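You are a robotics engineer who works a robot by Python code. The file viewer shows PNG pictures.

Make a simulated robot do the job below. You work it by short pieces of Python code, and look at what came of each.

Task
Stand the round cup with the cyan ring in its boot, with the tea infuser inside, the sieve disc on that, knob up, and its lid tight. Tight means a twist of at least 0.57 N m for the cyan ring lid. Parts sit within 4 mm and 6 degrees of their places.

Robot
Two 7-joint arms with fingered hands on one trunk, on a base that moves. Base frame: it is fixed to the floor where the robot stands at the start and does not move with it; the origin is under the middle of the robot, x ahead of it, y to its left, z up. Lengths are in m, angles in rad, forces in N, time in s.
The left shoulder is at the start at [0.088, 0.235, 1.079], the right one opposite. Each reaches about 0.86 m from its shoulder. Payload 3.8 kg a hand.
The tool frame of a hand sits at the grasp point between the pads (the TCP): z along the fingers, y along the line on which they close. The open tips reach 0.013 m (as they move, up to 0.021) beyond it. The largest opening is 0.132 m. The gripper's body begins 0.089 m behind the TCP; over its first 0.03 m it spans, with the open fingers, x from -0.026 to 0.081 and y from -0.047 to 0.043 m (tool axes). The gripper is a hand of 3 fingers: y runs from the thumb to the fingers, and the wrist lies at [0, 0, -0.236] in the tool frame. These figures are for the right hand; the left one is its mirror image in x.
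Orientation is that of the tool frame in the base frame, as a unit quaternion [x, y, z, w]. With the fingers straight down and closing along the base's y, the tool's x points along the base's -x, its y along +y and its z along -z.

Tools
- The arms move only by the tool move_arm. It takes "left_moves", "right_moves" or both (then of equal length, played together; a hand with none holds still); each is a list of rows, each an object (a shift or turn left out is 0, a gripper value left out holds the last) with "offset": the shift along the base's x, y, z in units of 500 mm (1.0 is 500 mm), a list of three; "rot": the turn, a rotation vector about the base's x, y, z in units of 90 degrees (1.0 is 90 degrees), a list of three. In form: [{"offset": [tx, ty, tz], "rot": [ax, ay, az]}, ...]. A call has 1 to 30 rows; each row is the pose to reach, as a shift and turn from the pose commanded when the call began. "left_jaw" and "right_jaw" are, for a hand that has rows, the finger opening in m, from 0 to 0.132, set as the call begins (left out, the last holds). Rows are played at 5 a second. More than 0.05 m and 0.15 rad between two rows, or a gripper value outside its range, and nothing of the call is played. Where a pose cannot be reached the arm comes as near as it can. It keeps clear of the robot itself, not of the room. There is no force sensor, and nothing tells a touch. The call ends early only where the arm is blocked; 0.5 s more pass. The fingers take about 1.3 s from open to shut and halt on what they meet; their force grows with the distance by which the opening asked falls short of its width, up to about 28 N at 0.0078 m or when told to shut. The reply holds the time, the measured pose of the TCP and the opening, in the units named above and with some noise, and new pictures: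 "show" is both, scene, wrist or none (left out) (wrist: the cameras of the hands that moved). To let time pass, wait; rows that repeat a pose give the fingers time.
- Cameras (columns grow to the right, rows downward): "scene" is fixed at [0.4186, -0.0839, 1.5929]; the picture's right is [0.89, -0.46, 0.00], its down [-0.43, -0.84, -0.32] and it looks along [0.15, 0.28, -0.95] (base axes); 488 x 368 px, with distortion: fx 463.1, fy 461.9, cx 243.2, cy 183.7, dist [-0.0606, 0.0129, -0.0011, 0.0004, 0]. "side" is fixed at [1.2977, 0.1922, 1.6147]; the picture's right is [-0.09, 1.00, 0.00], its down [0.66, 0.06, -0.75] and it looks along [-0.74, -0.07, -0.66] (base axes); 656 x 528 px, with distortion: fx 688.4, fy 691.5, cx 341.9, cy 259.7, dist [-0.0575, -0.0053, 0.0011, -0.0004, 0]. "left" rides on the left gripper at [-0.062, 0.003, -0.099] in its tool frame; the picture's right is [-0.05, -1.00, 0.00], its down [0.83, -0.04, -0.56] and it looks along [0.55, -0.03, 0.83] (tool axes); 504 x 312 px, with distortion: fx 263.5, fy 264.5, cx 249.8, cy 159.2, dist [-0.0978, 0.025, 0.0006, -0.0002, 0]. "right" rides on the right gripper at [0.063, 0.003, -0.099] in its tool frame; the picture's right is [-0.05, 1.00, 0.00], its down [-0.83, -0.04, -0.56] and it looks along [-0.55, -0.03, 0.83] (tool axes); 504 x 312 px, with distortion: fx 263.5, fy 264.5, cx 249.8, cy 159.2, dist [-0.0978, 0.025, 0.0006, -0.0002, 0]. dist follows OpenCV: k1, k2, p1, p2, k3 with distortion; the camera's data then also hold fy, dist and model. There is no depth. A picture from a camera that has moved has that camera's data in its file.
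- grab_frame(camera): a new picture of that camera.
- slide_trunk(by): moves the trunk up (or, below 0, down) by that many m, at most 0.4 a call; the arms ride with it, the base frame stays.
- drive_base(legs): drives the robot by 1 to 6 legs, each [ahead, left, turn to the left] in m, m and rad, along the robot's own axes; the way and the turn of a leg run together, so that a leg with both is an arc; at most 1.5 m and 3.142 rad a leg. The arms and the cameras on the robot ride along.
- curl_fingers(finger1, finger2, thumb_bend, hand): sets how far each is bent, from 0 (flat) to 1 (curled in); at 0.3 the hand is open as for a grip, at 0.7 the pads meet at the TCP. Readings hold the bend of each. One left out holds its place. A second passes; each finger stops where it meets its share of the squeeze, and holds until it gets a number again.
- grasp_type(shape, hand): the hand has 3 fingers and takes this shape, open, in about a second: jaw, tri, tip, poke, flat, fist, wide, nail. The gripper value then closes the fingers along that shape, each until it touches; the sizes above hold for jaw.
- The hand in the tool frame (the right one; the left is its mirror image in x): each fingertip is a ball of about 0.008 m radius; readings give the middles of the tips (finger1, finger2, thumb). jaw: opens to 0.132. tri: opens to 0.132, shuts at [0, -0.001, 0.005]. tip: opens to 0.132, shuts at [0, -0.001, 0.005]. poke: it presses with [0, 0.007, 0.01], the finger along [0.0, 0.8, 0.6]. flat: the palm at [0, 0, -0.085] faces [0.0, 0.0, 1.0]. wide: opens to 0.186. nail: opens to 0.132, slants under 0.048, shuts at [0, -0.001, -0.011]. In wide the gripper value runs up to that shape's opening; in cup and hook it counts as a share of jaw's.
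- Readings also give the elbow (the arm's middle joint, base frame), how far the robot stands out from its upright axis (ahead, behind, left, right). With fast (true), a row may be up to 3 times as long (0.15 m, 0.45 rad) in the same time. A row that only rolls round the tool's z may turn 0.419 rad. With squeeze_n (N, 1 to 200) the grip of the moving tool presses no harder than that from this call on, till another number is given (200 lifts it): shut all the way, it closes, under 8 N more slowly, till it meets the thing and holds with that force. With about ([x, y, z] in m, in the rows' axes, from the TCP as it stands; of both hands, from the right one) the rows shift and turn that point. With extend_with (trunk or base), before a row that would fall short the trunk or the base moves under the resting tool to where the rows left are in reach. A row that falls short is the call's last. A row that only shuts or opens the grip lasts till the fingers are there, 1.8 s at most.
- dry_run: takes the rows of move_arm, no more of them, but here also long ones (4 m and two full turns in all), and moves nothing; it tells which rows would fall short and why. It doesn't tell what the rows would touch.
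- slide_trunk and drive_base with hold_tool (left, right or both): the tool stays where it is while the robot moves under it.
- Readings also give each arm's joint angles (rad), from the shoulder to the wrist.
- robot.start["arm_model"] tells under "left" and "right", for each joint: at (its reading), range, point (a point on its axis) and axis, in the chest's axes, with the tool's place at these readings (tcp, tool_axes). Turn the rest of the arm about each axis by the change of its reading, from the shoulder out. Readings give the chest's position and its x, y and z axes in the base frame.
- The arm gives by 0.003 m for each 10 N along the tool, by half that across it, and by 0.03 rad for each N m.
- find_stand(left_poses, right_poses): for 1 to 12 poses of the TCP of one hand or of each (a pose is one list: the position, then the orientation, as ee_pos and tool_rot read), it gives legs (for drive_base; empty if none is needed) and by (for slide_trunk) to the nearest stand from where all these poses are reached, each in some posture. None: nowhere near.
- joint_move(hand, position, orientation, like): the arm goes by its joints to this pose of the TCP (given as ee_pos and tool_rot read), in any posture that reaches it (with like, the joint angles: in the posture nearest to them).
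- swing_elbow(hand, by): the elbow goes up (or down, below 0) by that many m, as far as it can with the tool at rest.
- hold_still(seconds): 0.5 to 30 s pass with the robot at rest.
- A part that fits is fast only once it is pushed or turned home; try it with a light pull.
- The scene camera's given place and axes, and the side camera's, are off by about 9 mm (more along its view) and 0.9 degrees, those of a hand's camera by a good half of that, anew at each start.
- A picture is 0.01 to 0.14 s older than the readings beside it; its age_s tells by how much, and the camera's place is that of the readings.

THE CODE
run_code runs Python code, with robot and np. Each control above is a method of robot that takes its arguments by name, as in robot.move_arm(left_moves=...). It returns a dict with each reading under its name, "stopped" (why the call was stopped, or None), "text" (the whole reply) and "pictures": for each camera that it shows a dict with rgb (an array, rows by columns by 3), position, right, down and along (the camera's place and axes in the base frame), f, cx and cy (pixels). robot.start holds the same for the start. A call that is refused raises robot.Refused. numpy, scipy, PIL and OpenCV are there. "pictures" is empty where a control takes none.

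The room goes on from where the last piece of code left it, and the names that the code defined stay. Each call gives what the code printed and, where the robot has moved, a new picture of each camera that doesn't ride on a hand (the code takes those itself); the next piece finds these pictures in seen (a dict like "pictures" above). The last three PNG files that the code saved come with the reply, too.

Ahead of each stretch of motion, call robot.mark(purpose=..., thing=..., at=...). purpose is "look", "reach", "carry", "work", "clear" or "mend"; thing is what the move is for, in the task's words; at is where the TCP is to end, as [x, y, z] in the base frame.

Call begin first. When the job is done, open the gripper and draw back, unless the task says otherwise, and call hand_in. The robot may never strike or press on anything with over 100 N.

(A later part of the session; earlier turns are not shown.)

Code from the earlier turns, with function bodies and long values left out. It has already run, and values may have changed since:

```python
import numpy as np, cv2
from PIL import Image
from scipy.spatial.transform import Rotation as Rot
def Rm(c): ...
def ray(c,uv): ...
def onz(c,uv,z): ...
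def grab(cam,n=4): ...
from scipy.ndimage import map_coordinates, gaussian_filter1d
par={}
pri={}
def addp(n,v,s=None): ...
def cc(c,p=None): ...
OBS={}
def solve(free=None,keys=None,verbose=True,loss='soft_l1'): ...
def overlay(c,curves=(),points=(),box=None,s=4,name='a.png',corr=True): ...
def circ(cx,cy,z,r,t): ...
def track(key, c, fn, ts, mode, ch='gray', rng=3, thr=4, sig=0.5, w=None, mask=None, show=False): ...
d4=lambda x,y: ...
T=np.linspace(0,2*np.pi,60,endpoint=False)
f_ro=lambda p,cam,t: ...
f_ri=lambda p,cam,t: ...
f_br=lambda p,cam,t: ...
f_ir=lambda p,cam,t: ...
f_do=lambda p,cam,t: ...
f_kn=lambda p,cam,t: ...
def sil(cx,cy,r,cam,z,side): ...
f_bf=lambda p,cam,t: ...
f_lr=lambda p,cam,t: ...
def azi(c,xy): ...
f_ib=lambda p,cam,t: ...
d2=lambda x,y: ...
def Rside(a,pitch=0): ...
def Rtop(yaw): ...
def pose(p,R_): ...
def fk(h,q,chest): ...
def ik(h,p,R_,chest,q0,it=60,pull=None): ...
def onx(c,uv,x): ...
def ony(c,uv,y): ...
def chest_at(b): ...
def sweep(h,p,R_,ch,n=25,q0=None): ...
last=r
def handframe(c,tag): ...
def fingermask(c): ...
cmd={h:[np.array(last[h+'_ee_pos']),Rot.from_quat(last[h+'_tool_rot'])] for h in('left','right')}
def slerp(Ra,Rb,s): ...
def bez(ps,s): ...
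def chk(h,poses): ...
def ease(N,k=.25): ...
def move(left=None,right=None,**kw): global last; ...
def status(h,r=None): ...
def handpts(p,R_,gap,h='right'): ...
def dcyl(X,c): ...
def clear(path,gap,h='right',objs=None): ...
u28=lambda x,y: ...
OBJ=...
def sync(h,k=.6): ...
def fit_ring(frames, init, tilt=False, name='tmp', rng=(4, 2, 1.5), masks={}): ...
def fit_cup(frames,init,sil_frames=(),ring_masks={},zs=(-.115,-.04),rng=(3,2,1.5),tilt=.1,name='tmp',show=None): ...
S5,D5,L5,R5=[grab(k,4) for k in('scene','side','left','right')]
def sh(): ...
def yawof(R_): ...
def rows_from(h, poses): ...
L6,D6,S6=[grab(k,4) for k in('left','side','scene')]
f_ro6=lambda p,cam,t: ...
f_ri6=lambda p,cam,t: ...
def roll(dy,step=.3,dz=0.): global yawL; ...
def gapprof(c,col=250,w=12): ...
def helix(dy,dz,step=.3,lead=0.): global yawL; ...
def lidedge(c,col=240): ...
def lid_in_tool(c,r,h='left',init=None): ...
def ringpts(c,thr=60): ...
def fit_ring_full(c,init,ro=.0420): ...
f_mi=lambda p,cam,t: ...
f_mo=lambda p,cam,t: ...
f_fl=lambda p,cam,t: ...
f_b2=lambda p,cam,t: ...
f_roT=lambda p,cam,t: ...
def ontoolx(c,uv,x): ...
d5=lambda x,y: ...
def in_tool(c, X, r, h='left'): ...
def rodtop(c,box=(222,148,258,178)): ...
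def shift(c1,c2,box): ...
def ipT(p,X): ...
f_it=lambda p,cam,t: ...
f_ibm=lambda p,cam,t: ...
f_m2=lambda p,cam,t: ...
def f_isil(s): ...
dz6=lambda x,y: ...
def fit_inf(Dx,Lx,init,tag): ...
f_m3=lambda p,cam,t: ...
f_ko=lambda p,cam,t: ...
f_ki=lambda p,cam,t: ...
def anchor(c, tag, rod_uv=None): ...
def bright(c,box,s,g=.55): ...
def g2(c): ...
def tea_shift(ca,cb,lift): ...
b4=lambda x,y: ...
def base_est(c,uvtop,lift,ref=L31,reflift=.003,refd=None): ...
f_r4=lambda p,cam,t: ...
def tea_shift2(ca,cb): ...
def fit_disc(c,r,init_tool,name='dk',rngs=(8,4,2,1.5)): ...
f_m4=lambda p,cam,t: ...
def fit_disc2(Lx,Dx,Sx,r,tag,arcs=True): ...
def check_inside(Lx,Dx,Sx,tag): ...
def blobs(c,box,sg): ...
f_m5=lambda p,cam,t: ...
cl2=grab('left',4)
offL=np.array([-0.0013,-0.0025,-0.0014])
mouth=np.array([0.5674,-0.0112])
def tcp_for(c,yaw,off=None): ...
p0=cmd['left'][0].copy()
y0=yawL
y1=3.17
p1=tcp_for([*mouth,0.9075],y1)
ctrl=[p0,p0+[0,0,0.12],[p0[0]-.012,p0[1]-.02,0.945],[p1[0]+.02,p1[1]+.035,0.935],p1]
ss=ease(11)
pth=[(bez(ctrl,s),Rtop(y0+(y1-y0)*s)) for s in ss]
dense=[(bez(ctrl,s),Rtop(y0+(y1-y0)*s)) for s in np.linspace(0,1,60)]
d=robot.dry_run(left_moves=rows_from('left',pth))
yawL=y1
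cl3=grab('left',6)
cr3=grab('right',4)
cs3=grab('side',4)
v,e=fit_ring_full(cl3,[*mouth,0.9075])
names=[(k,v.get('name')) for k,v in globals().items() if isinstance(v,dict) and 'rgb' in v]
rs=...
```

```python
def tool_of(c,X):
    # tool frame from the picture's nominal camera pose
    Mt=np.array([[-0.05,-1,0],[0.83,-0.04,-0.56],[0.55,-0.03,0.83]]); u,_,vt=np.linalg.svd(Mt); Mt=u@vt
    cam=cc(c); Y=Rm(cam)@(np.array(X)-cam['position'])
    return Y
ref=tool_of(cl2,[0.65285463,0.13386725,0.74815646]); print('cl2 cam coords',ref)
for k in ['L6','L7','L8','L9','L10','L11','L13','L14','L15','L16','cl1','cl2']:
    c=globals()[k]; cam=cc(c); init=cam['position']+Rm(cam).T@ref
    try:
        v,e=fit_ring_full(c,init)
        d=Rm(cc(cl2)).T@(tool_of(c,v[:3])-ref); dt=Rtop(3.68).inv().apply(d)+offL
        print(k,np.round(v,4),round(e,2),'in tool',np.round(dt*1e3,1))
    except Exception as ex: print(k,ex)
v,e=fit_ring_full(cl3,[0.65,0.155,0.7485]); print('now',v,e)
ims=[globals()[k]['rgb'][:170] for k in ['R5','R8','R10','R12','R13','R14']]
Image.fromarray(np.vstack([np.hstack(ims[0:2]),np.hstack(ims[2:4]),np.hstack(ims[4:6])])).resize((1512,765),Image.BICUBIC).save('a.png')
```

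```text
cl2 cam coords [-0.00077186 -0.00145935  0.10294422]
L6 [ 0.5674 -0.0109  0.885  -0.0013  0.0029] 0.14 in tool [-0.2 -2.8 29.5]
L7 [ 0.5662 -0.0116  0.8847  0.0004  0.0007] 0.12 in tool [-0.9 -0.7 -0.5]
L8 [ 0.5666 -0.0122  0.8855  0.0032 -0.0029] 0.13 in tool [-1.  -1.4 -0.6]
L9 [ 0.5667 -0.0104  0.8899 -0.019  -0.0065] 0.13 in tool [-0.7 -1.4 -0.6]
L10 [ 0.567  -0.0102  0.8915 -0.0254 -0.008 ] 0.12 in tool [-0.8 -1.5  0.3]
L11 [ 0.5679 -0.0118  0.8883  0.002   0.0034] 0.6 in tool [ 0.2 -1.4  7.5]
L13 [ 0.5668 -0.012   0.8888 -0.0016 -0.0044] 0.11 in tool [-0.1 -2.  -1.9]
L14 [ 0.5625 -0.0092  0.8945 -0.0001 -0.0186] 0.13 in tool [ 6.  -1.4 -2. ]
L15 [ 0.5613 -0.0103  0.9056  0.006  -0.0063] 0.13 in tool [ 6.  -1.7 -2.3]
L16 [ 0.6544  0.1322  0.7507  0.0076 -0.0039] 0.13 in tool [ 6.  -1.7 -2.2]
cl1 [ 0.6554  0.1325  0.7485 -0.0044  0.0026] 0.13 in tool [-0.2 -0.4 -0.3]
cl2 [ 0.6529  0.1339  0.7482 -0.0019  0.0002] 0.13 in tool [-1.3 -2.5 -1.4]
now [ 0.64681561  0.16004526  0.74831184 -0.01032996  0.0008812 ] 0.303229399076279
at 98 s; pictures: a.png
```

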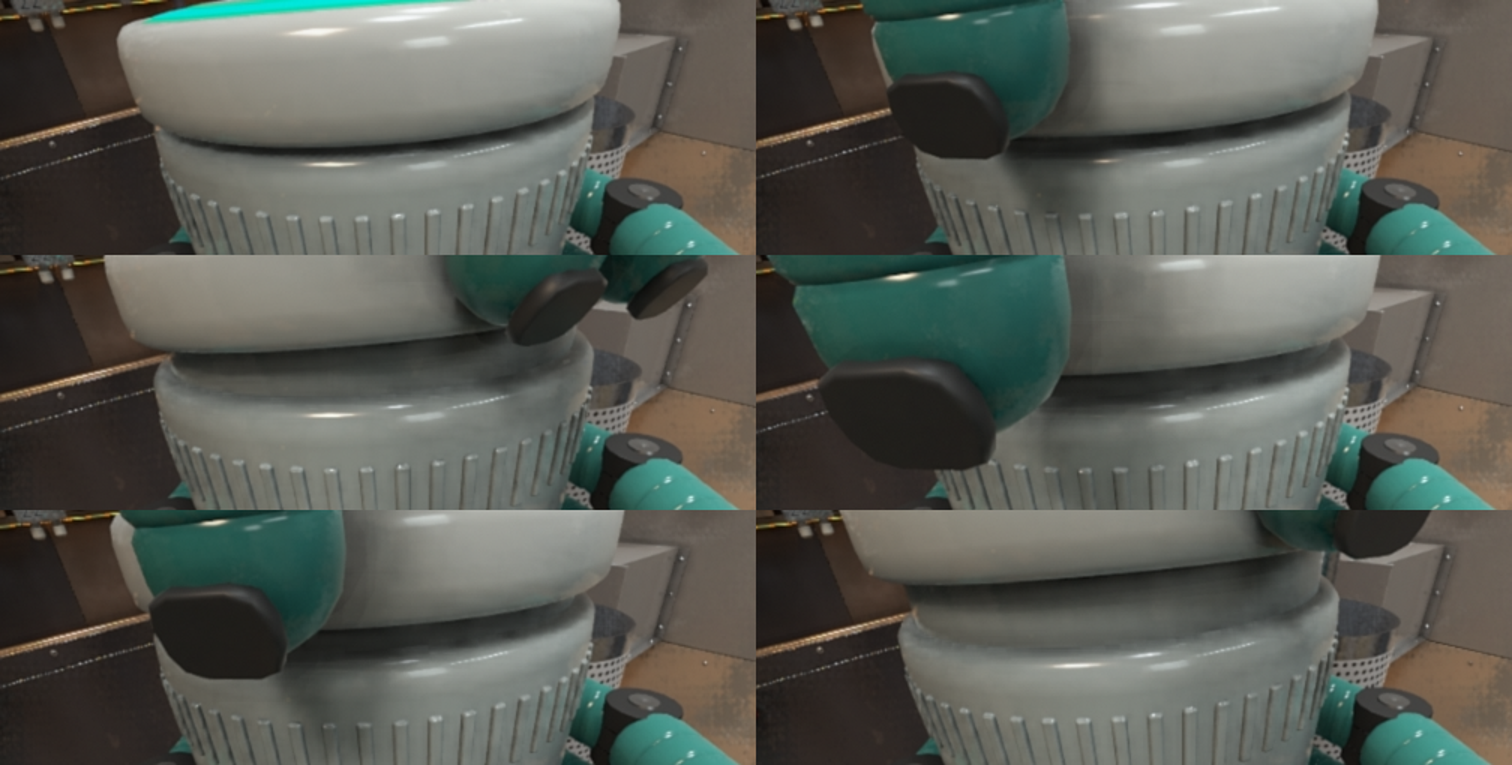

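```python
cs4=grab('side',6); csc4=grab('scene',6)
vv=fit_ring([cl3,cs4],[0.647,0.160,0.7485])
cam=cc(cl3)
for u in [(320+853/5,45/5),(320+720/5,340/5),(320+595/5,600/5),(320+440/5,890/5),(320+400/5,985/5)]:
    print('edge',np.round(onz(cam,np.array(u)-.5,0.734),4))
cam=cc(cs3)
for u in [(190+1033/5,250+422/5),(190+1025/5,250+650/5),(190+1005/5,250+990/5),(190+95/5,250+918/5)]:
    print('edge side',np.round(onz(cam,np.array(u)-.5,0.734),4))
# rim profile from the right camera's silhouette
Image.fromarray(R5['rgb']).crop((60,0,130,110)).resize((700,1100),Image.BICUBIC).save('a.png')
Image.fromarray(R5['rgb']).crop((370,0,440,110)).resize((700,1100),Image.BICUBIC).save('b.png')
```

```text
ring [ 0.647   0.1605  0.7486  0.     -0.    ] n 240 rms 0.40
edge [0.5001 0.2028 0.734 ]
edge [0.5537 0.2045 0.734 ]
edge [0.6121 0.2046 0.734 ]
edge [0.6943 0.2019 0.734 ]
edge [0.7264 0.2044 0.734 ]
edge side [0.5025 0.2059 0.734 ]
edge side [0.6014 0.207  0.734 ]
edge side [0.7289 0.206  0.734 ]
edge side [ 0.7297 -0.0701  0.734 ]
at 98 s; pictures: a.png, b.png
```

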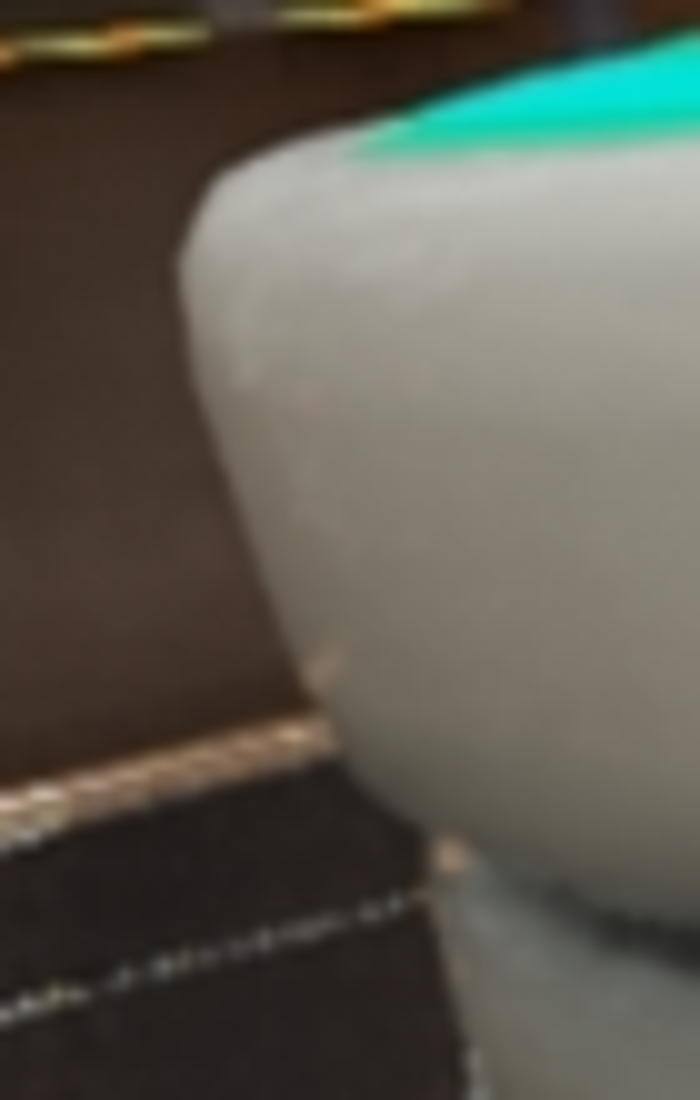

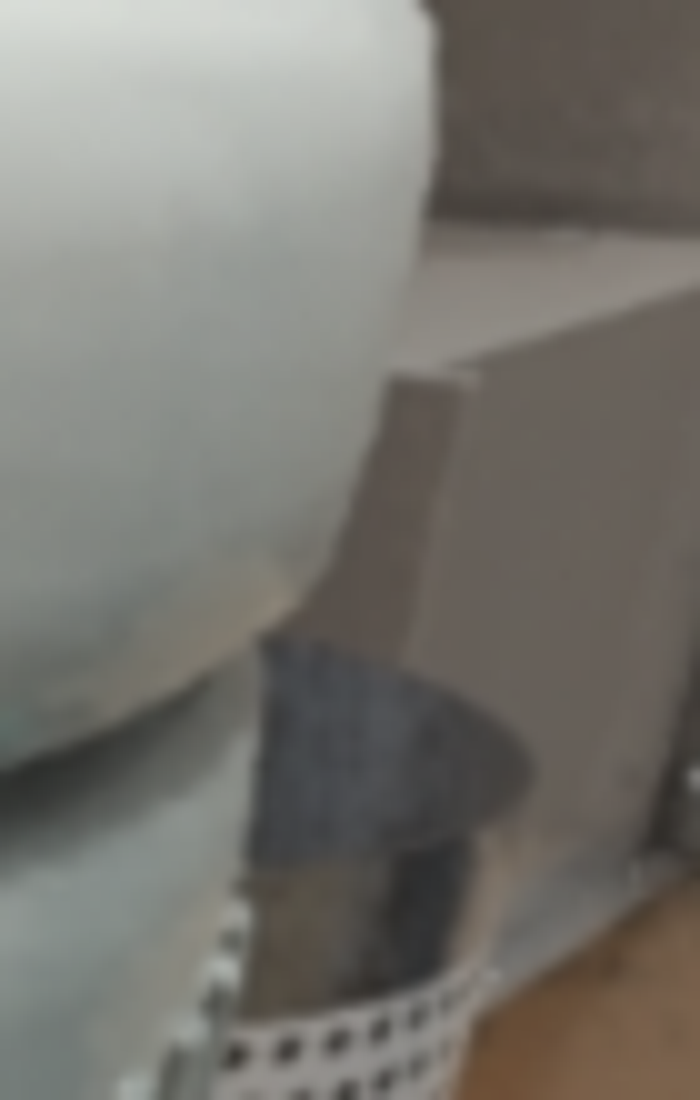

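```python
lidp=np.array([0.647,0.1605,0.7485]); OBJ['lid']=[lidp[0],lidp[1],0.048,0.75]
Rg=Rot.from_rotvec([-0.022,0,0])*Rtop(3.15)
p0=cmd['left'][0].copy(); R0=cmd['left'][1]
p1=np.array([0.647,0.1605+0.001,0.768])
ctrl=[p0,p0+[0.015,0.04,0.04],[p1[0]-.005,p1[1]-.01,0.95],[p1[0],p1[1],0.87],p1]
ss=ease(10)
pth=[(bez(ctrl,s),slerp(R0,Rg,s)) for s in ss]
print(np.round([np.linalg.norm(a[0]-b[0]) for a,b in zip([(p0,0)]+pth[:-1],pth)],3))
dense=[(bez(ctrl,s),slerp(R0,Rg,s)) for s in np.linspace(0,1,60)]
print(clear(dense,0.112,'left',['cup','rthumb','lid']))
d=robot.dry_run(left_moves=rows_from('left',pth)); print(d['text'])
robot.mark(purpose='mend',thing='cyan ring lid',at=[0.647,0.1605,0.7455])
if 'every row' in d['text'] and min(clear(dense,0.112,'left',['cup','rthumb','lid']).values())>0.005:
    r=move(left=pth,left_jaw=0.112); yawL=3.15
    cl5=grab('left',6); v,e=fit_ring_full(cl5,lidp); print(v,e,in_tool(cl5,v[:3],last)); print(last['left_fingertips'])
    Image.fromarray(cl5['rgb']).resize((1008,624),Image.BICUBIC).save('a.png')
```

```text
[0.013 0.028 0.036 0.036 0.034 0.033 0.034 0.039 0.037 0.021]
{'cup': np.float64(0.0136), 'rthumb': np.float64(0.0623), 'lid': np.float64(0.01)}
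every row is in reach
left fingertips at the last pose, as now bent (base frame): [[0.635, 0.161, 0.765], [0.659, 0.161, 0.765], [0.647, 0.163, 0.767]]
stopped: None t 100.7
left pos [0.6471 0.1615 0.7685] err mm [0.1 0.  0.5] rot err [ 0.002  -0.0021  0.0016] gap 0.1101 q [1.855, 1.133, -1.545, 1.581, -1.491, 1.257, 2.278] elbow [0.4104, 0.3277, 1.0942]
right pos [ 0.5659 -0.0149  0.8252] err mm [-0.2  0.3  2.1] rot err [0.0023 0.0024 0.0027] gap 0.0792 q [0.504, 0.393, -0.721, 2.142, -0.414, -0.422, 2.239] elbow [0.2869, -0.4554, 0.7537]
[ 0.64644443  0.16149108  0.7484438  -0.00053075  0.0010374 ] 0.13778577310016982 [-0.00069373 -0.0003989   0.02005095]
[[-0.0123, 0.0634, 0.0051], [0.012, 0.0631, 0.0049], [0.0001, -0.065, 0.0038]]
at 101 s; pictures: scene, side, a.png
```

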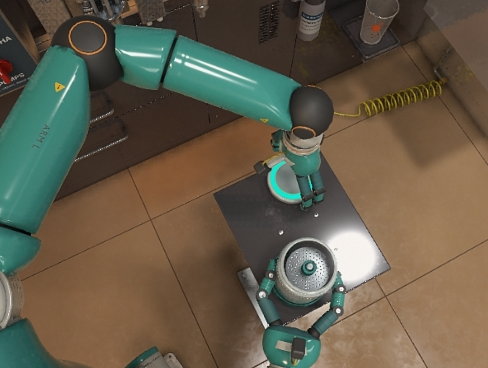

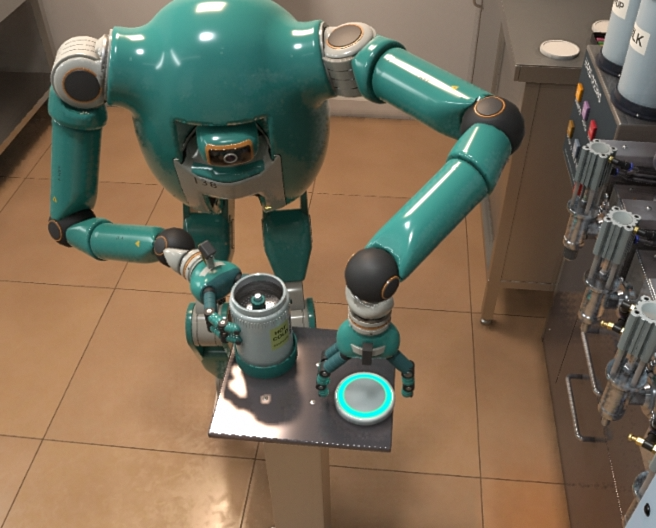

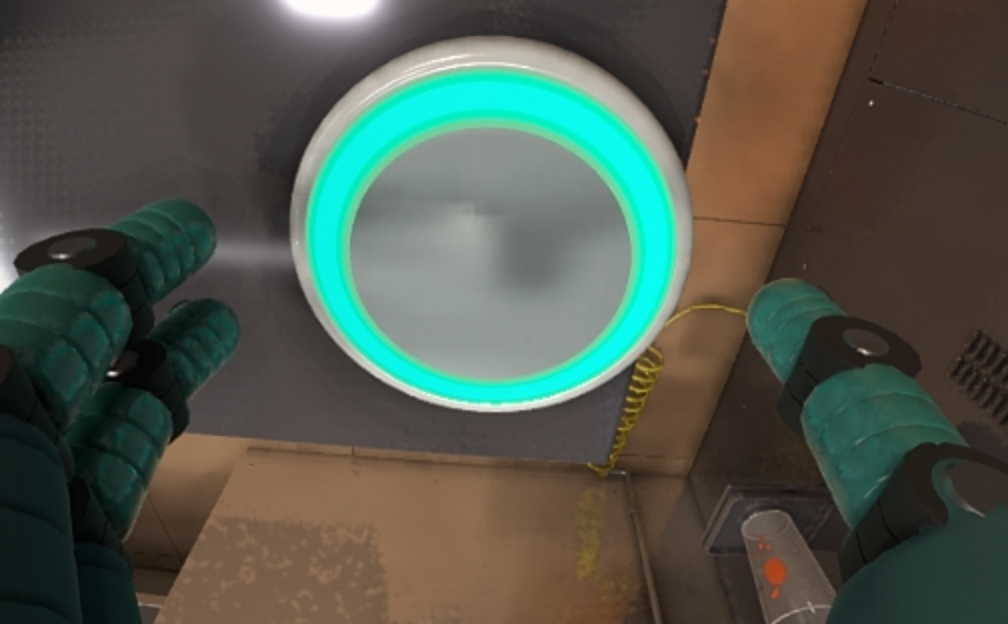

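```python
p0=cmd['left'][0].copy(); tgt=np.array([0.6465,0.1603,0.7448])
r=move(left=[(p0+(tgt-p0)*s,Rg) for s in (.45,.8,.95,1.)])
cl6=grab('left',6); v,e=fit_ring_full(cl6,lidp); print(v,e,in_tool(cl6,v[:3],last)); print(last['left_fingertips'])
Rr=Rot.from_quat(last['left_tool_rot']); print('tips world',np.round(Rr.apply(last['left_fingertips'])+last['left_ee_pos'],4))
```

```text
stopped: None t 101.7
left pos [0.6449 0.1607 0.746 ] err mm [-1.6  0.4  1.2] rot err [ 0.002  -0.0021  0.0016] gap 0.11 q [1.817, 1.112, -1.555, 1.564, -1.518, 1.218, 2.279] elbow [0.4127, 0.3253, 1.0801]
right pos [ 0.5659 -0.0149  0.8252] err mm [-0.2  0.3  2.1] rot err [ 0.0056  0.0055 -0.0018] gap 0.0792 q [0.504, 0.393, -0.721, 2.142, -0.414, -0.422, 2.239] elbow [0.2849, -0.4565, 0.7554]
[ 0.64762536  0.16003726  0.74857076 -0.00109783  0.00253847] 0.13456037481099686 [ 0.00272346  0.0007412  -0.00255127]
[[-0.0123, 0.0634, 0.0051], [0.012, 0.0631, 0.0049], [0.0001, -0.065, 0.0038]]
tips world [[0.6332 0.0971 0.7421]
 [0.6575 0.0976 0.7424]
 [0.6444 0.2256 0.7409]]
at 102 s; pictures: scene, side
```

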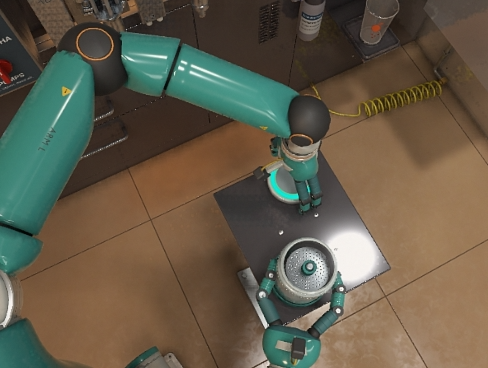

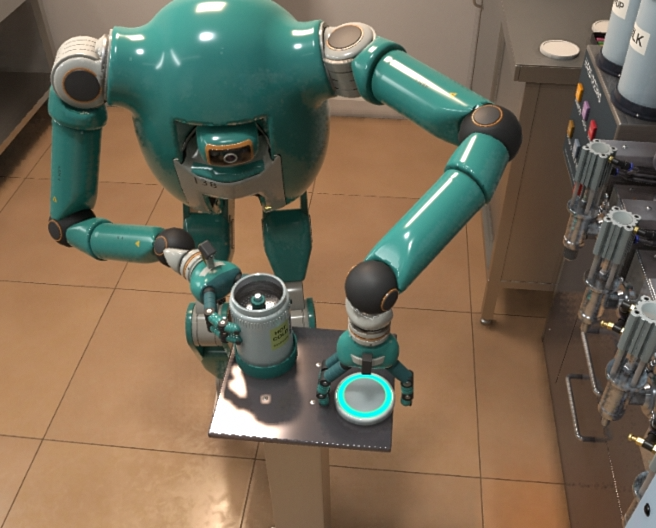

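```python
tgt=cmd['left'][0]+[0.0013,-0.0010,-0.0004]
r=move(left=[(tgt,Rg)]*3,left_jaw=0.086,squeeze_n=14)
def lidstate(n=6,init=None):
    c=grab('left',n); cam=cc(c); v,e=fit_ring_full(c,cam['position']+Rm(cam).T@ref if init is None else init)
    Rr=Rot.from_quat(last['left_tool_rot']); nt=Rr.inv().apply(Rot.from_rotvec([v[3],v[4],0]).apply([0,0,1]))
    it=in_tool(c,v[:3],last)
    print('lid',np.round(v,4),'rms',round(e,2),'in tool mm',np.round(it*1e3,2),'normal in tool',np.round(nt[:2],4),'gap',last['left_finger_gap'],last['left_fingertips'])
    return c,v,it
cl7,v,it=lidstate()
Image.fromarray(cl7['rgb']).resize((1008,624),Image.BICUBIC).save('a.png')
```

```text
stopped: None t 102.7
left pos [0.6483 0.1593 0.7461] err mm [0.5 0.  1.7] rot err [-0.002  -0.0041  0.0016] gap 0.0907 q [1.817, 1.108, -1.55, 1.557, -1.513, 1.218, 2.274] elbow [0.4131, 0.323, 1.078]
right pos [ 0.5659 -0.0149  0.8252] err mm [-0.2  0.3  2.1] rot err [ 0.0056  0.0055 -0.0018] gap 0.0792 q [0.504, 0.393, -0.721, 2.142, -0.414, -0.422, 2.239] elbow [0.2849, -0.4565, 0.7554]
lid [ 0.6467  0.1567  0.7486 -0.0065 -0.0006] rms 0.13 in tool mm [-1.6   2.63 -2.4 ] normal in tool [0.0033 0.0176] gap 0.0907 [[-0.0122, 0.0534, 0.0066], [0.0122, 0.0538, 0.0057], [-0.0001, -0.0515, 0.0052]]
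at 103 s; pictures: scene, side, a.png
```

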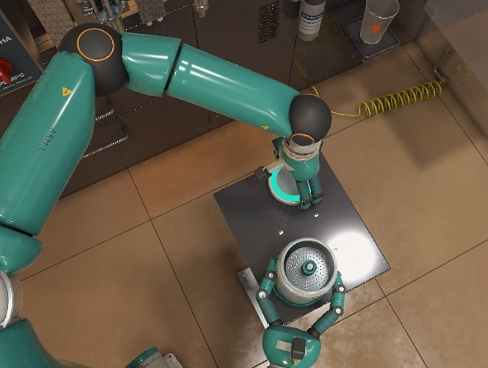

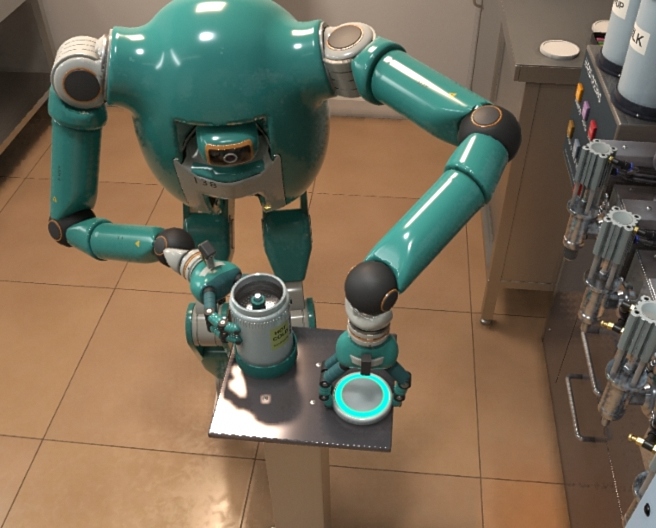

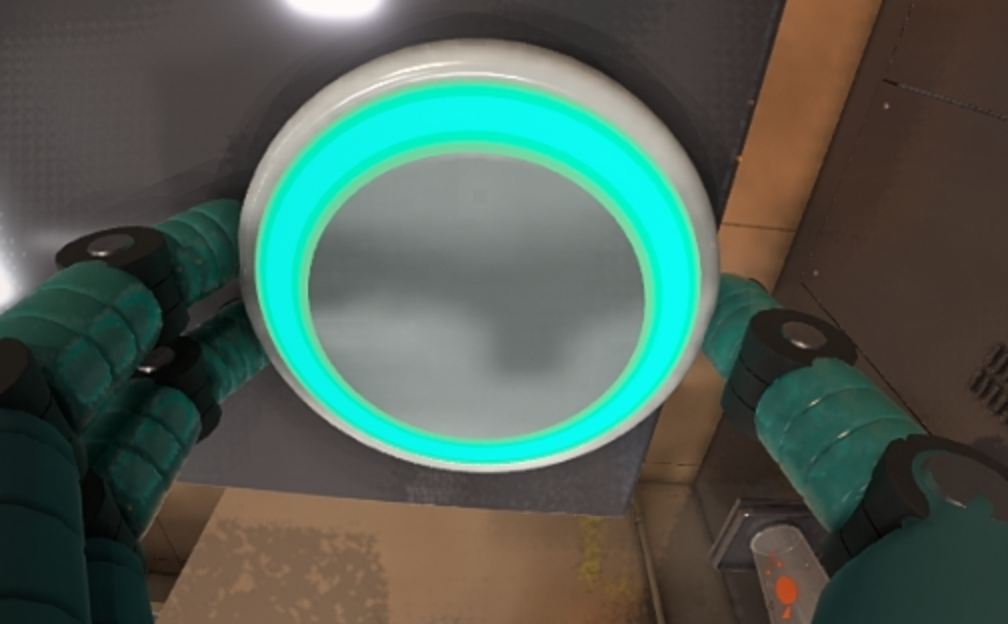

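```python
robot.mark(purpose='carry',thing='cyan ring lid',at=[0.5688,-0.0090,0.886])
p0=cmd['left'][0].copy()
r=move(left=[(p0+[0,0,0.005],Rg),(p0+[-0.002,-0.006,0.010],Rg),(p0+[-0.005,-0.016,0.014],Rg)])
cl8,v,it=lidstate()
Image.fromarray(cl8['rgb']).resize((1008,624),Image.BICUBIC).save('a.png')
```

```text
stopped: None t 103.8
left pos [0.6427 0.1435 0.7595] err mm [-0.1  0.2  1.1] rot err [ 0.004  -0.      0.0036] gap 0.0873 q [1.866, 1.107, -1.574, 1.607, -1.504, 1.23, 2.334] elbow [0.4152, 0.3189, 1.0886]
right pos [ 0.5659 -0.0149  0.8252] err mm [-0.2  0.3  2.1] rot err [ 0.0049  0.0036 -0.0037] gap 0.0792 q [0.506, 0.393, -0.721, 2.145, -0.412, -0.424, 2.239] elbow [0.2858, -0.4583, 0.7535]
lid [ 0.6418  0.1438  0.7632 -0.0018 -0.001 ] rms 0.12 in tool mm [-0.92 -0.24 -3.68] normal in tool [-0.001   0.0161] gap 0.0873 [[-0.0119, 0.0534, 0.0054], [0.0119, 0.0529, 0.0054], [0.0001, -0.0532, 0.004]]
at 104 s; pictures: scene, side, a.png
```

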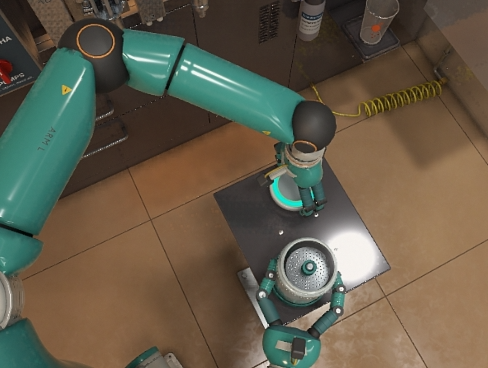

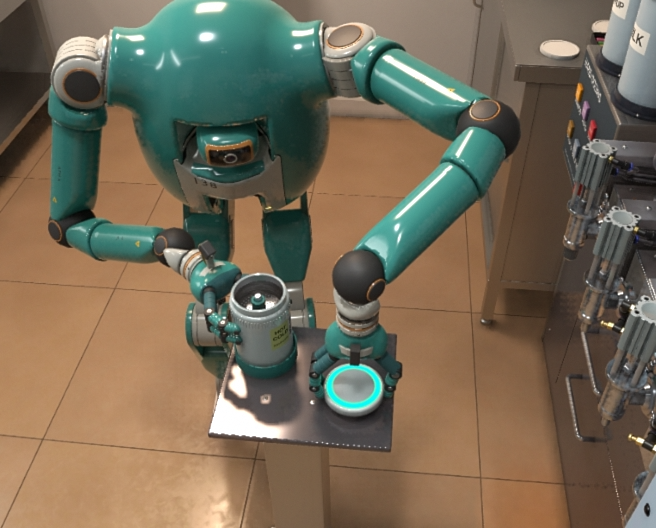

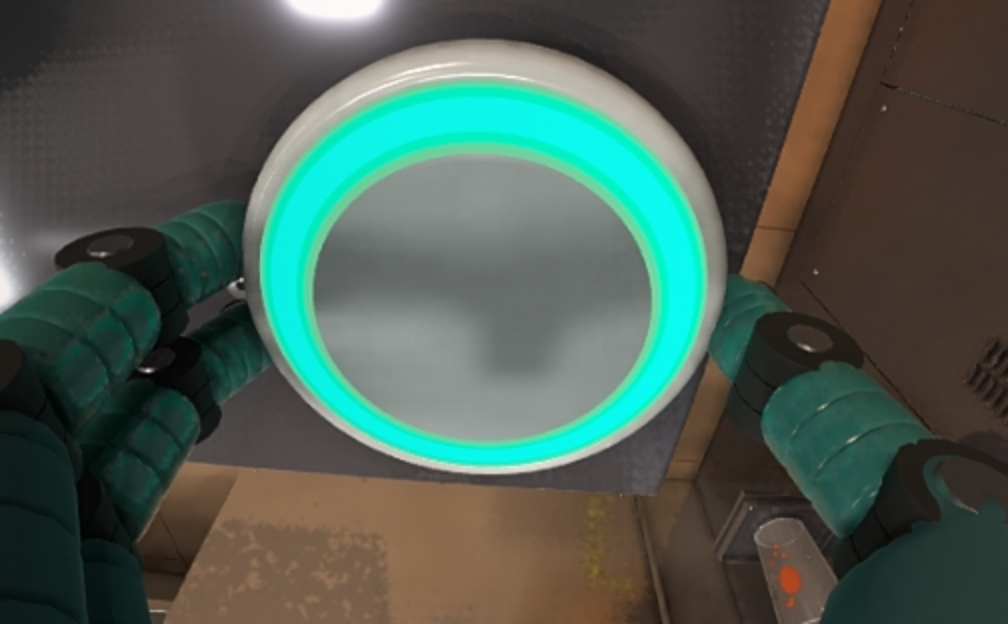

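```python
offL=it.copy()
p0=cmd['left'][0].copy()
p1=np.array([*mouth,0.9065])-Rg.apply(offL)
ctrl=[p0,p0+[-0.004,-0.015,0.11],[p0[0]-.012,p0[1]-.03,0.945],[p1[0]+.018,p1[1]+.035,0.935],p1]
ss=ease(11)
pth=[(bez(ctrl,s),Rg) for s in ss]
dense=[(bez(ctrl,s),Rg) for s in np.linspace(0,1,60)]
cl_=clear(dense,0.09,'left',['cup','rthumb']); print(cl_, p1)
lc=min(max(np.linalg.norm(p[:2]-mouth)-0.097,p[2]-0.0115-0.8805) for p,_ in dense); print(lc)
if min(cl_.values())>0.006 and lc>0.008:
    r=move(left=pth)
    cl9,v,it=lidstate(); cr9=grab('right',4); cs9=grab('side',4)
    Image.fromarray(np.hstack([cl9['rgb'],cr9['rgb']])).resize((1512,468),Image.BICUBIC).save('a.png')
```

```text
{'cup': np.float64(0.0058), 'rthumb': np.float64(0.0564)} [ 0.56832256 -0.01151602  0.90282219]
0.01082218541982316
at 104 s; pictures: none, as the robot has not moved
```

```python
ctrl=[p0,p0+[-0.002,-0.008,0.13],[p0[0]-.008,p0[1]-.02,0.955],[p1[0]+.016,p1[1]+.032,0.938],p1]
pth=[(bez(ctrl,s),Rg) for s in ss]
dense=[(bez(ctrl,s),Rg) for s in np.linspace(0,1,60)]
cl_=clear(dense,0.09,'left',['cup','rthumb']); print(cl_, p1)
print(np.round([np.linalg.norm(a[0]-b[0]) for a,b in zip([(p0,0)]+pth[:-1],pth)],3))
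lc=min(max(np.linalg.norm(p[:2]-mouth)-0.097,p[2]-0.0115-0.8805) for p,_ in dense); print(lc)
if min(cl_.values())>0.005 and lc>0.008:
    r=move(left=pth)
    cl9,v,it=lidstate(); cr9=grab('right',4); cs9=grab('side',4)
    Image.fromarray(np.hstack([cl9['rgb'],cr9['rgb']])).resize((1512,468),Image.BICUBIC).save('a.png')
```

```text
{'cup': np.float64(0.0058), 'rthumb': np.float64(0.0564)} [ 0.56832256 -0.01151602  0.90282219]
[0.023 0.038 0.04  0.033 0.028 0.026 0.027 0.028 0.028 0.02  0.01 ]
0.01082218541982316
stopped: None t 106.5
left pos [ 0.5681 -0.0103  0.9032] err mm [-0.2  1.2  0.4] rot err [ 0.     -0.0001  0.0016] gap 0.0874 q [2.168, 0.977, -1.454, 1.911, -1.333, 1.442, 2.822] elbow [0.4426, 0.2667, 1.1646]
right pos [ 0.5659 -0.0149  0.8252] err mm [-0.2  0.3  2.1] rot err [ 0.0043  0.0049 -0.0005] gap 0.0792 q [0.504, 0.393, -0.721, 2.142, -0.414, -0.422, 2.239] elbow [0.2848, -0.4564, 0.7553]
lid [ 0.5667 -0.0114  0.9061 -0.0107 -0.0043] rms 0.14 in tool mm [-1.46  1.14 -2.91] normal in tool [-0.0043  0.0112] gap 0.0874 [[-0.0119, 0.0534, 0.0054], [0.0119, 0.0529, 0.0054], [0.0001, -0.0532, 0.004]]
at 106 s; pictures: scene, side, a.png
```

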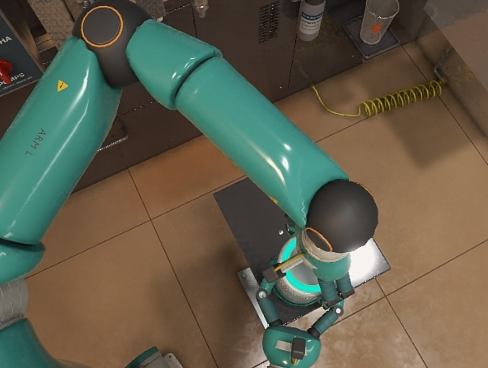

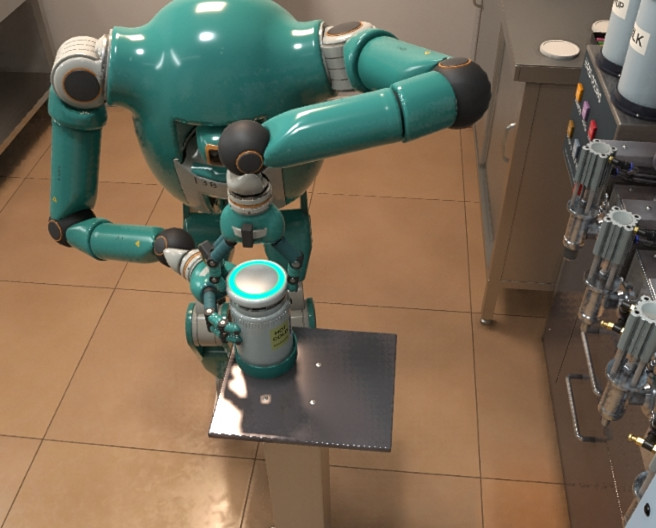

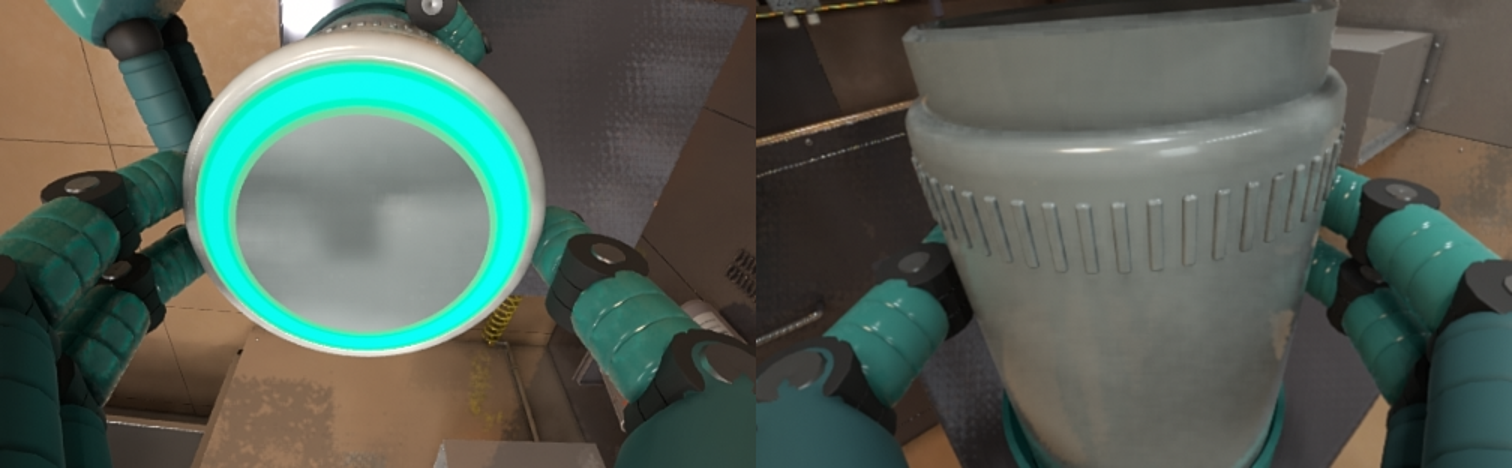

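```python
def camrel(c):
    cam=cc(c); v,e=fit_ring_full(c,cam['position']+Rm(cam).T@ref)
    return Rm(cam)@(v[:3]-cam['position']), Rm(cam)@Rot.from_rotvec([v[3],v[4],0]).apply([0,0,1]), v
M2=Rtop(3.68).inv().as_matrix()@Rm(cc(cl2)).T
for k in ['L7','L8','L13','cl2','cl7','cl8','cl9']:
    a,n,v=camrel(globals()[k]); print(k,np.round((M2@(a-ref)+[-0.0013,-0.0025,-0.0014])*1e3,2),np.round((M2@n)[:2],4),np.round(v,4))
for i in range(3):
    c=grab('left',3); print(np.round(camrel(c)[2],4), c['spread'])
print(fit_ring([cs9],[0.5667,-0.0114,0.9061]))
# neck silhouettes in the right camera
def edges_row(c,row,c0,c1):
    g=c['img'][row-1:row+2].mean(0).mean(1); d=gaussian_filter1d(g,.8,order=1); i=c0+np.argmax(np.abs(d[c0:c1])); a,b,e=d[i-1:i+2]; return i+.5*(a-e)/(a-2*b+e)
Image.fromarray(cr9['rgb']).crop((70,0,420,130)).resize((1400,520),Image.BICUBIC).save('a.png')
```

```text
L7 [-0.88 -0.7  -0.52] [-0.0011  0.005 ] [ 0.5662 -0.0116  0.8847  0.0004  0.0007]
L8 [-0.96 -1.41 -0.6 ] [-0.001  -0.0059] [ 0.5666 -0.0122  0.8855  0.0032 -0.0029]
L13 [-0.13 -2.03 -1.95] [0.0011 0.0065] [ 0.5668 -0.012   0.8888 -0.0016 -0.0044]
cl2 [-1.3 -2.5 -1.4] [ 0.0012 -0.0016] [ 0.6529  0.1339  0.7482 -0.0019  0.0002]
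cl7 [-1.29  1.39 -2.98] [0.0013 0.0263] [ 0.6467  0.1567  0.7486 -0.0065 -0.0006]
cl8 [-1.28  0.25 -3.59] [0.0018 0.0246] [ 0.6418  0.1438  0.7632 -0.0018 -0.001 ]
cl9 [-1.36  0.01 -3.6 ] [-0.0071  0.0211] [ 0.5667 -0.0114  0.9061 -0.0107 -0.0043]
[ 0.5667 -0.0114  0.906  -0.0126 -0.0062] [0. 0. 0.]
[ 0.5666 -0.0114  0.9061 -0.0095 -0.0055] [0. 0. 0.]
[ 0.5667 -0.0114  0.906  -0.0124 -0.006 ] [0. 0. 0.]
ring [ 0.5566 -0.014   0.8973 -0.     -0.    ] n 120 rms 0.48
[ 0.5565537  -0.01399237  0.89725088 -0.         -0.        ]
at 106 s; pictures: a.png
```

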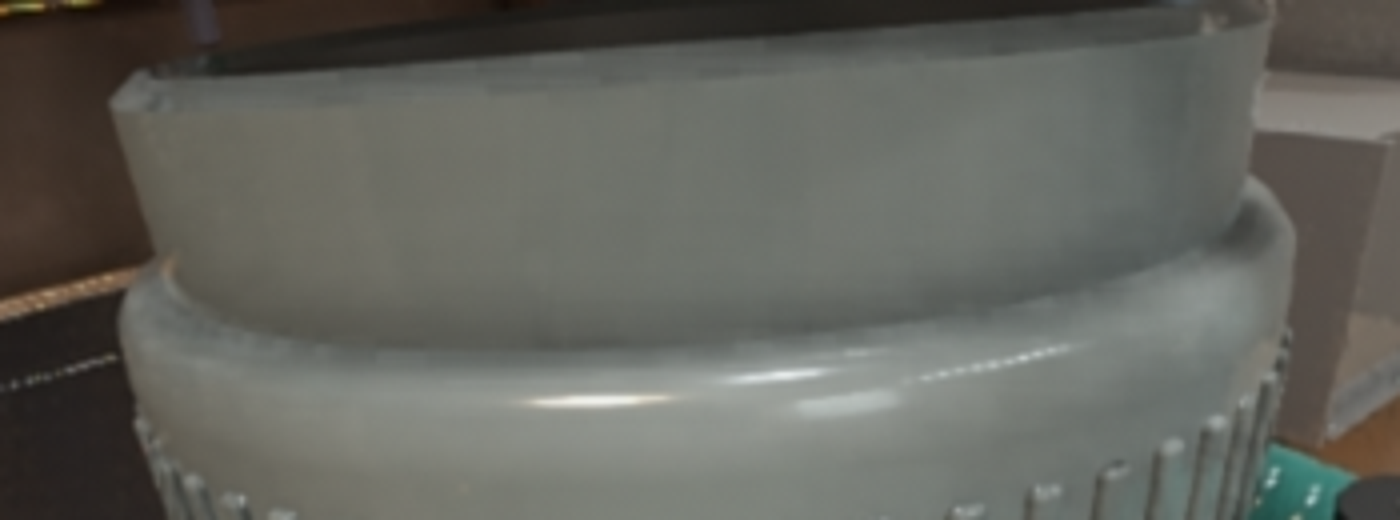

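```python
offL=np.array([-0.00136,0.0,-0.0036])
Rg2=Rot.from_rotvec([0.005,0.005,0])*Rg
p0=cmd['left'][0].copy(); tgt=p0+[0.0004,0.0,-0.0098]
r=move(left=[(p0+(tgt-p0)*s,slerp(Rg,Rg2,s)) for s in (.6,1.)])
cl10=grab('left',6); print(np.round(camrel(cl10)[2],4)); cr10=grab('right',6)
Image.fromarray(cr10['rgb']).crop((60,0,440,130)).resize((1520,520),Image.BICUBIC).save('a.png')
```

```text
stopped: None t 107.2
left pos [ 0.5685 -0.011   0.892 ] err mm [-0.2  0.5 -1. ] rot err [-0.001   0.0029  0.0015] gap 0.0874 q [2.152, 0.963, -1.464, 1.902, -1.346, 1.435, 2.82] elbow [0.4483, 0.2623, 1.1609]
right pos [ 0.5659 -0.015   0.8252] err mm [-0.2  0.2  2.1] rot err [0.0056 0.0055 0.0008] gap 0.0792 q [0.504, 0.393, -0.721, 2.142, -0.414, -0.422, 2.239] elbow [0.2841, -0.4563, 0.7566]
[ 0.5666 -0.0131  0.8965 -0.0032  0.0045]
at 107 s; pictures: scene, side, a.png
```

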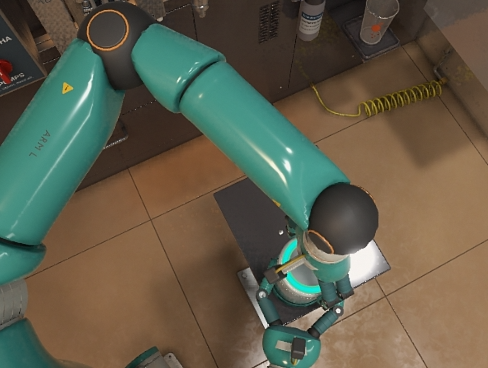

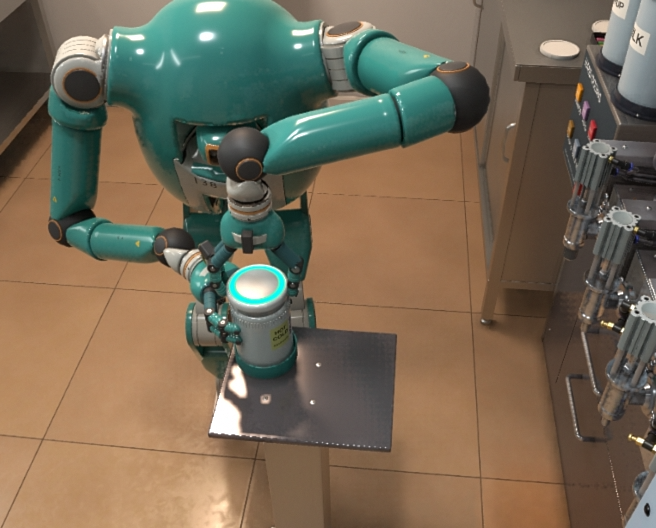

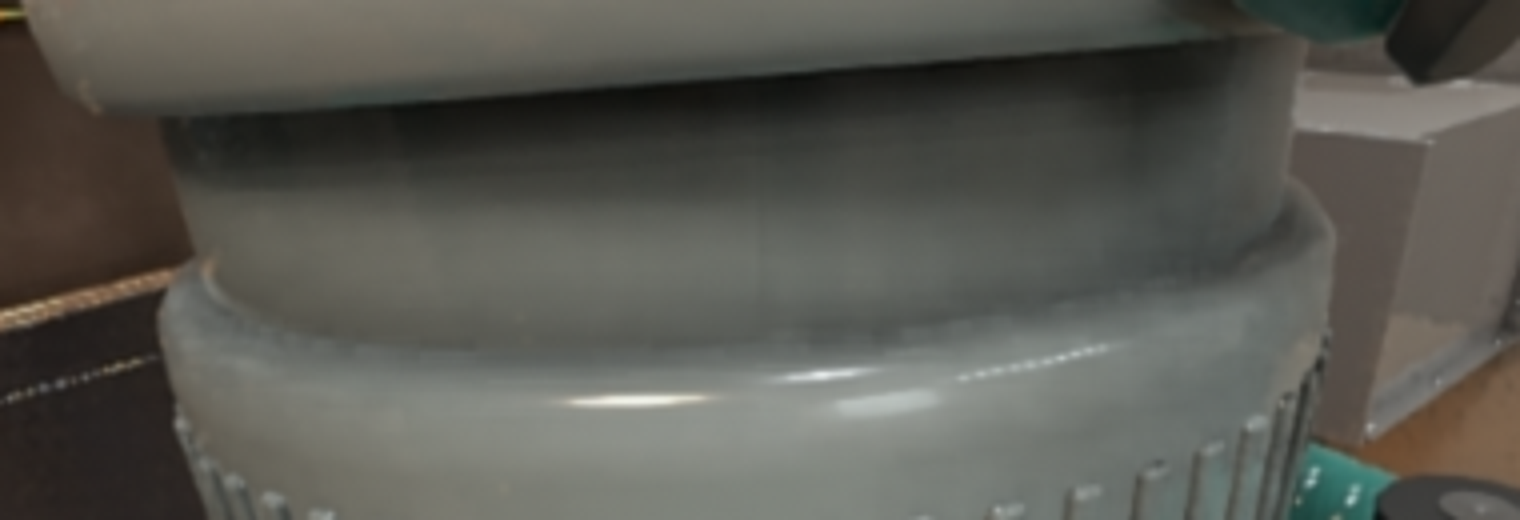

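```python
def raydist(c,u,ctr=mouth):
    cam=cc(c); d=ray(cam,np.array(u,float)); o=cam['position']; h=d[:2]/np.linalg.norm(d[:2]); t=((ctr-o[:2])@h)/np.linalg.norm(d[:2]); X=o+t*d
    return round(float(np.linalg.norm(X[:2]-ctr))*1e3,2), round(float(X[2]),4), np.round((X[:2]-ctr)/np.linalg.norm(X[:2]-ctr),2)
for row in (2,5,8,12,16,20): 
    x=edges_row(cr10,row,60,85); print('lid',row,round(x,1),raydist(cr10,(x,row)))
for row in (36,44,52):
    x=edges_row(cr10,row,95,112); print('neck',row,round(x,1),raydist(cr10,(x,row)))
for row in (26,34):
    x=edges_row(cr10,row,376,392); print('neckR',row,round(x,1),raydist(cr10,(x,row)))
for row in (84,90,96):
    x=edges_row(cr10,row,94,110); print('body',row,round(x,1),raydist(cr10,(x,row)))
for row in (64,70,76):
    x=edges_row(cr10,row,386,400); print('bodyR',row,round(x,1),raydist(cr10,(x,row)))
print('closed lid at first')
for row in (30,40,50,60,70):
    x=edges_row(R5,row,72,100); print('lid',row,round(x,1),raydist(R5,(x,row)))
for row in (96,102,108):
    x=edges_row(R5,row,98,116); print('body',row,round(x,1),raydist(R5,(x,row)))
for i in range(2): print(np.round(camrel(grab('left',3))[2],4))
```

```text
lid 2 65.2 (46.64, 0.8863, array([-0.99,  0.14]))
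lid 5 66.5 (46.58, 0.8856, array([-0.99,  0.14]))
lid 8 67.5 (46.6, 0.885, array([-0.99,  0.14]))
lid 12 69.8 (46.41, 0.884, array([-0.99,  0.14]))
lid 16 71.8 (46.29, 0.8831, array([-0.99,  0.14]))
lid 20 73.7 (46.17, 0.8822, array([-0.99,  0.14]))
neck 36 100.5 (41.21, 0.8774, array([-0.98,  0.2 ]))
neck 44 102.0 (41.47, 0.8754, array([-0.98,  0.2 ]))
neck 52 104.9 (41.38, 0.8732, array([-0.98,  0.2 ]))
neckR 26 382.8 (43.55, 0.8746, array([ 0.42, -0.91]))
neckR 34 383.1 (43.97, 0.8726, array([ 0.41, -0.91]))
body 84 99.4 (45.45, 0.8656, array([-0.99,  0.15]))
body 90 101.0 (45.57, 0.864, array([-0.99,  0.15]))
body 96 102.4 (45.76, 0.8623, array([-0.99,  0.15]))
bodyR 64 393.1 (47.87, 0.8654, array([ 0.37, -0.93]))
bodyR 70 392.7 (48.07, 0.8638, array([ 0.37, -0.93]))
bodyR 76 391.7 (48.14, 0.8622, array([ 0.37, -0.93]))
closed lid at first
lid 30 78.0 (46.47, 0.8824, array([-0.99,  0.15]))
lid 40 79.8 (46.83, 0.8801, array([-0.99,  0.14]))
lid 50 83.3 (46.84, 0.8777, array([-0.99,  0.14]))
lid 60 86.9 (46.81, 0.8751, array([-0.99,  0.14]))
lid 70 90.7 (46.76, 0.8725, array([-0.99,  0.14]))
body 96 104.0 (45.74, 0.8648, array([-0.99,  0.16]))
body 102 105.6 (45.86, 0.8631, array([-0.99,  0.15]))
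body 108 106.2 (46.26, 0.8614, array([-0.99,  0.15]))
[ 0.5666 -0.0131  0.8964 -0.004   0.0055]
[ 0.5666 -0.0131  0.8964 -0.005   0.0033]
at 107 s; pictures: none, as the robot has not moved
```

```python
cs10=grab('side',8)
def ring_xy(c,z,init):
    name='tmp'; addp(name,[init[0],init[1],z,0,0],[.05,.05,1e-6,1e-5,1e-5])
    mk=lambda r:(lambda p,cam,t:circ(0,0,0,r,t)+p[name][:3])
    for rg in (4,2,1.5):
        keys=[]
        for k,r_,md in(('o',par['ring'][1],'up'),('i',par['ring'][2],'down')):
            if track((name,0,k),c,mk(r_),T,md,'red',rng=rg,thr=15): keys.append((name,0,k))
        solve([name],keys,verbose=False)
    for k in keys: OBS.pop(k)
    v=par.pop(name); pri.pop(name); return np.round(v[:3],4)
print('now',ring_xy(cs10,0.8965,mouth),'hover',ring_xy(cs9,0.9061,mouth))
for k,z in (('D5',.885),('D6',.885),('D7',.8847),('D8',.8855)): print(k,ring_xy(globals()[k],z,mouth))
print('cup shift in side picture D6->now',shift(D6,cs10,(240,325,295,372)))
overlay(cs10,[circ(*mouth,0.8965,0.042,T),circ(*mouth,0.862,0.047,T)],box=(215,255,305,345),s=10,name='a.png');
```

```text
now [ 0.5664 -0.0118  0.8965] hover [ 0.5655 -0.0115  0.9061]
D5 [ 0.5673 -0.0113  0.885 ]
D6 [ 0.5668 -0.0114  0.885 ]
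D7 [ 0.5661 -0.0112  0.8847]
D8 [ 0.5659 -0.0114  0.8855]
cup shift in side picture D6->now (np.float64(1.37), np.float64(-1.16), 0.58)
at 107 s; pictures: a.png
```

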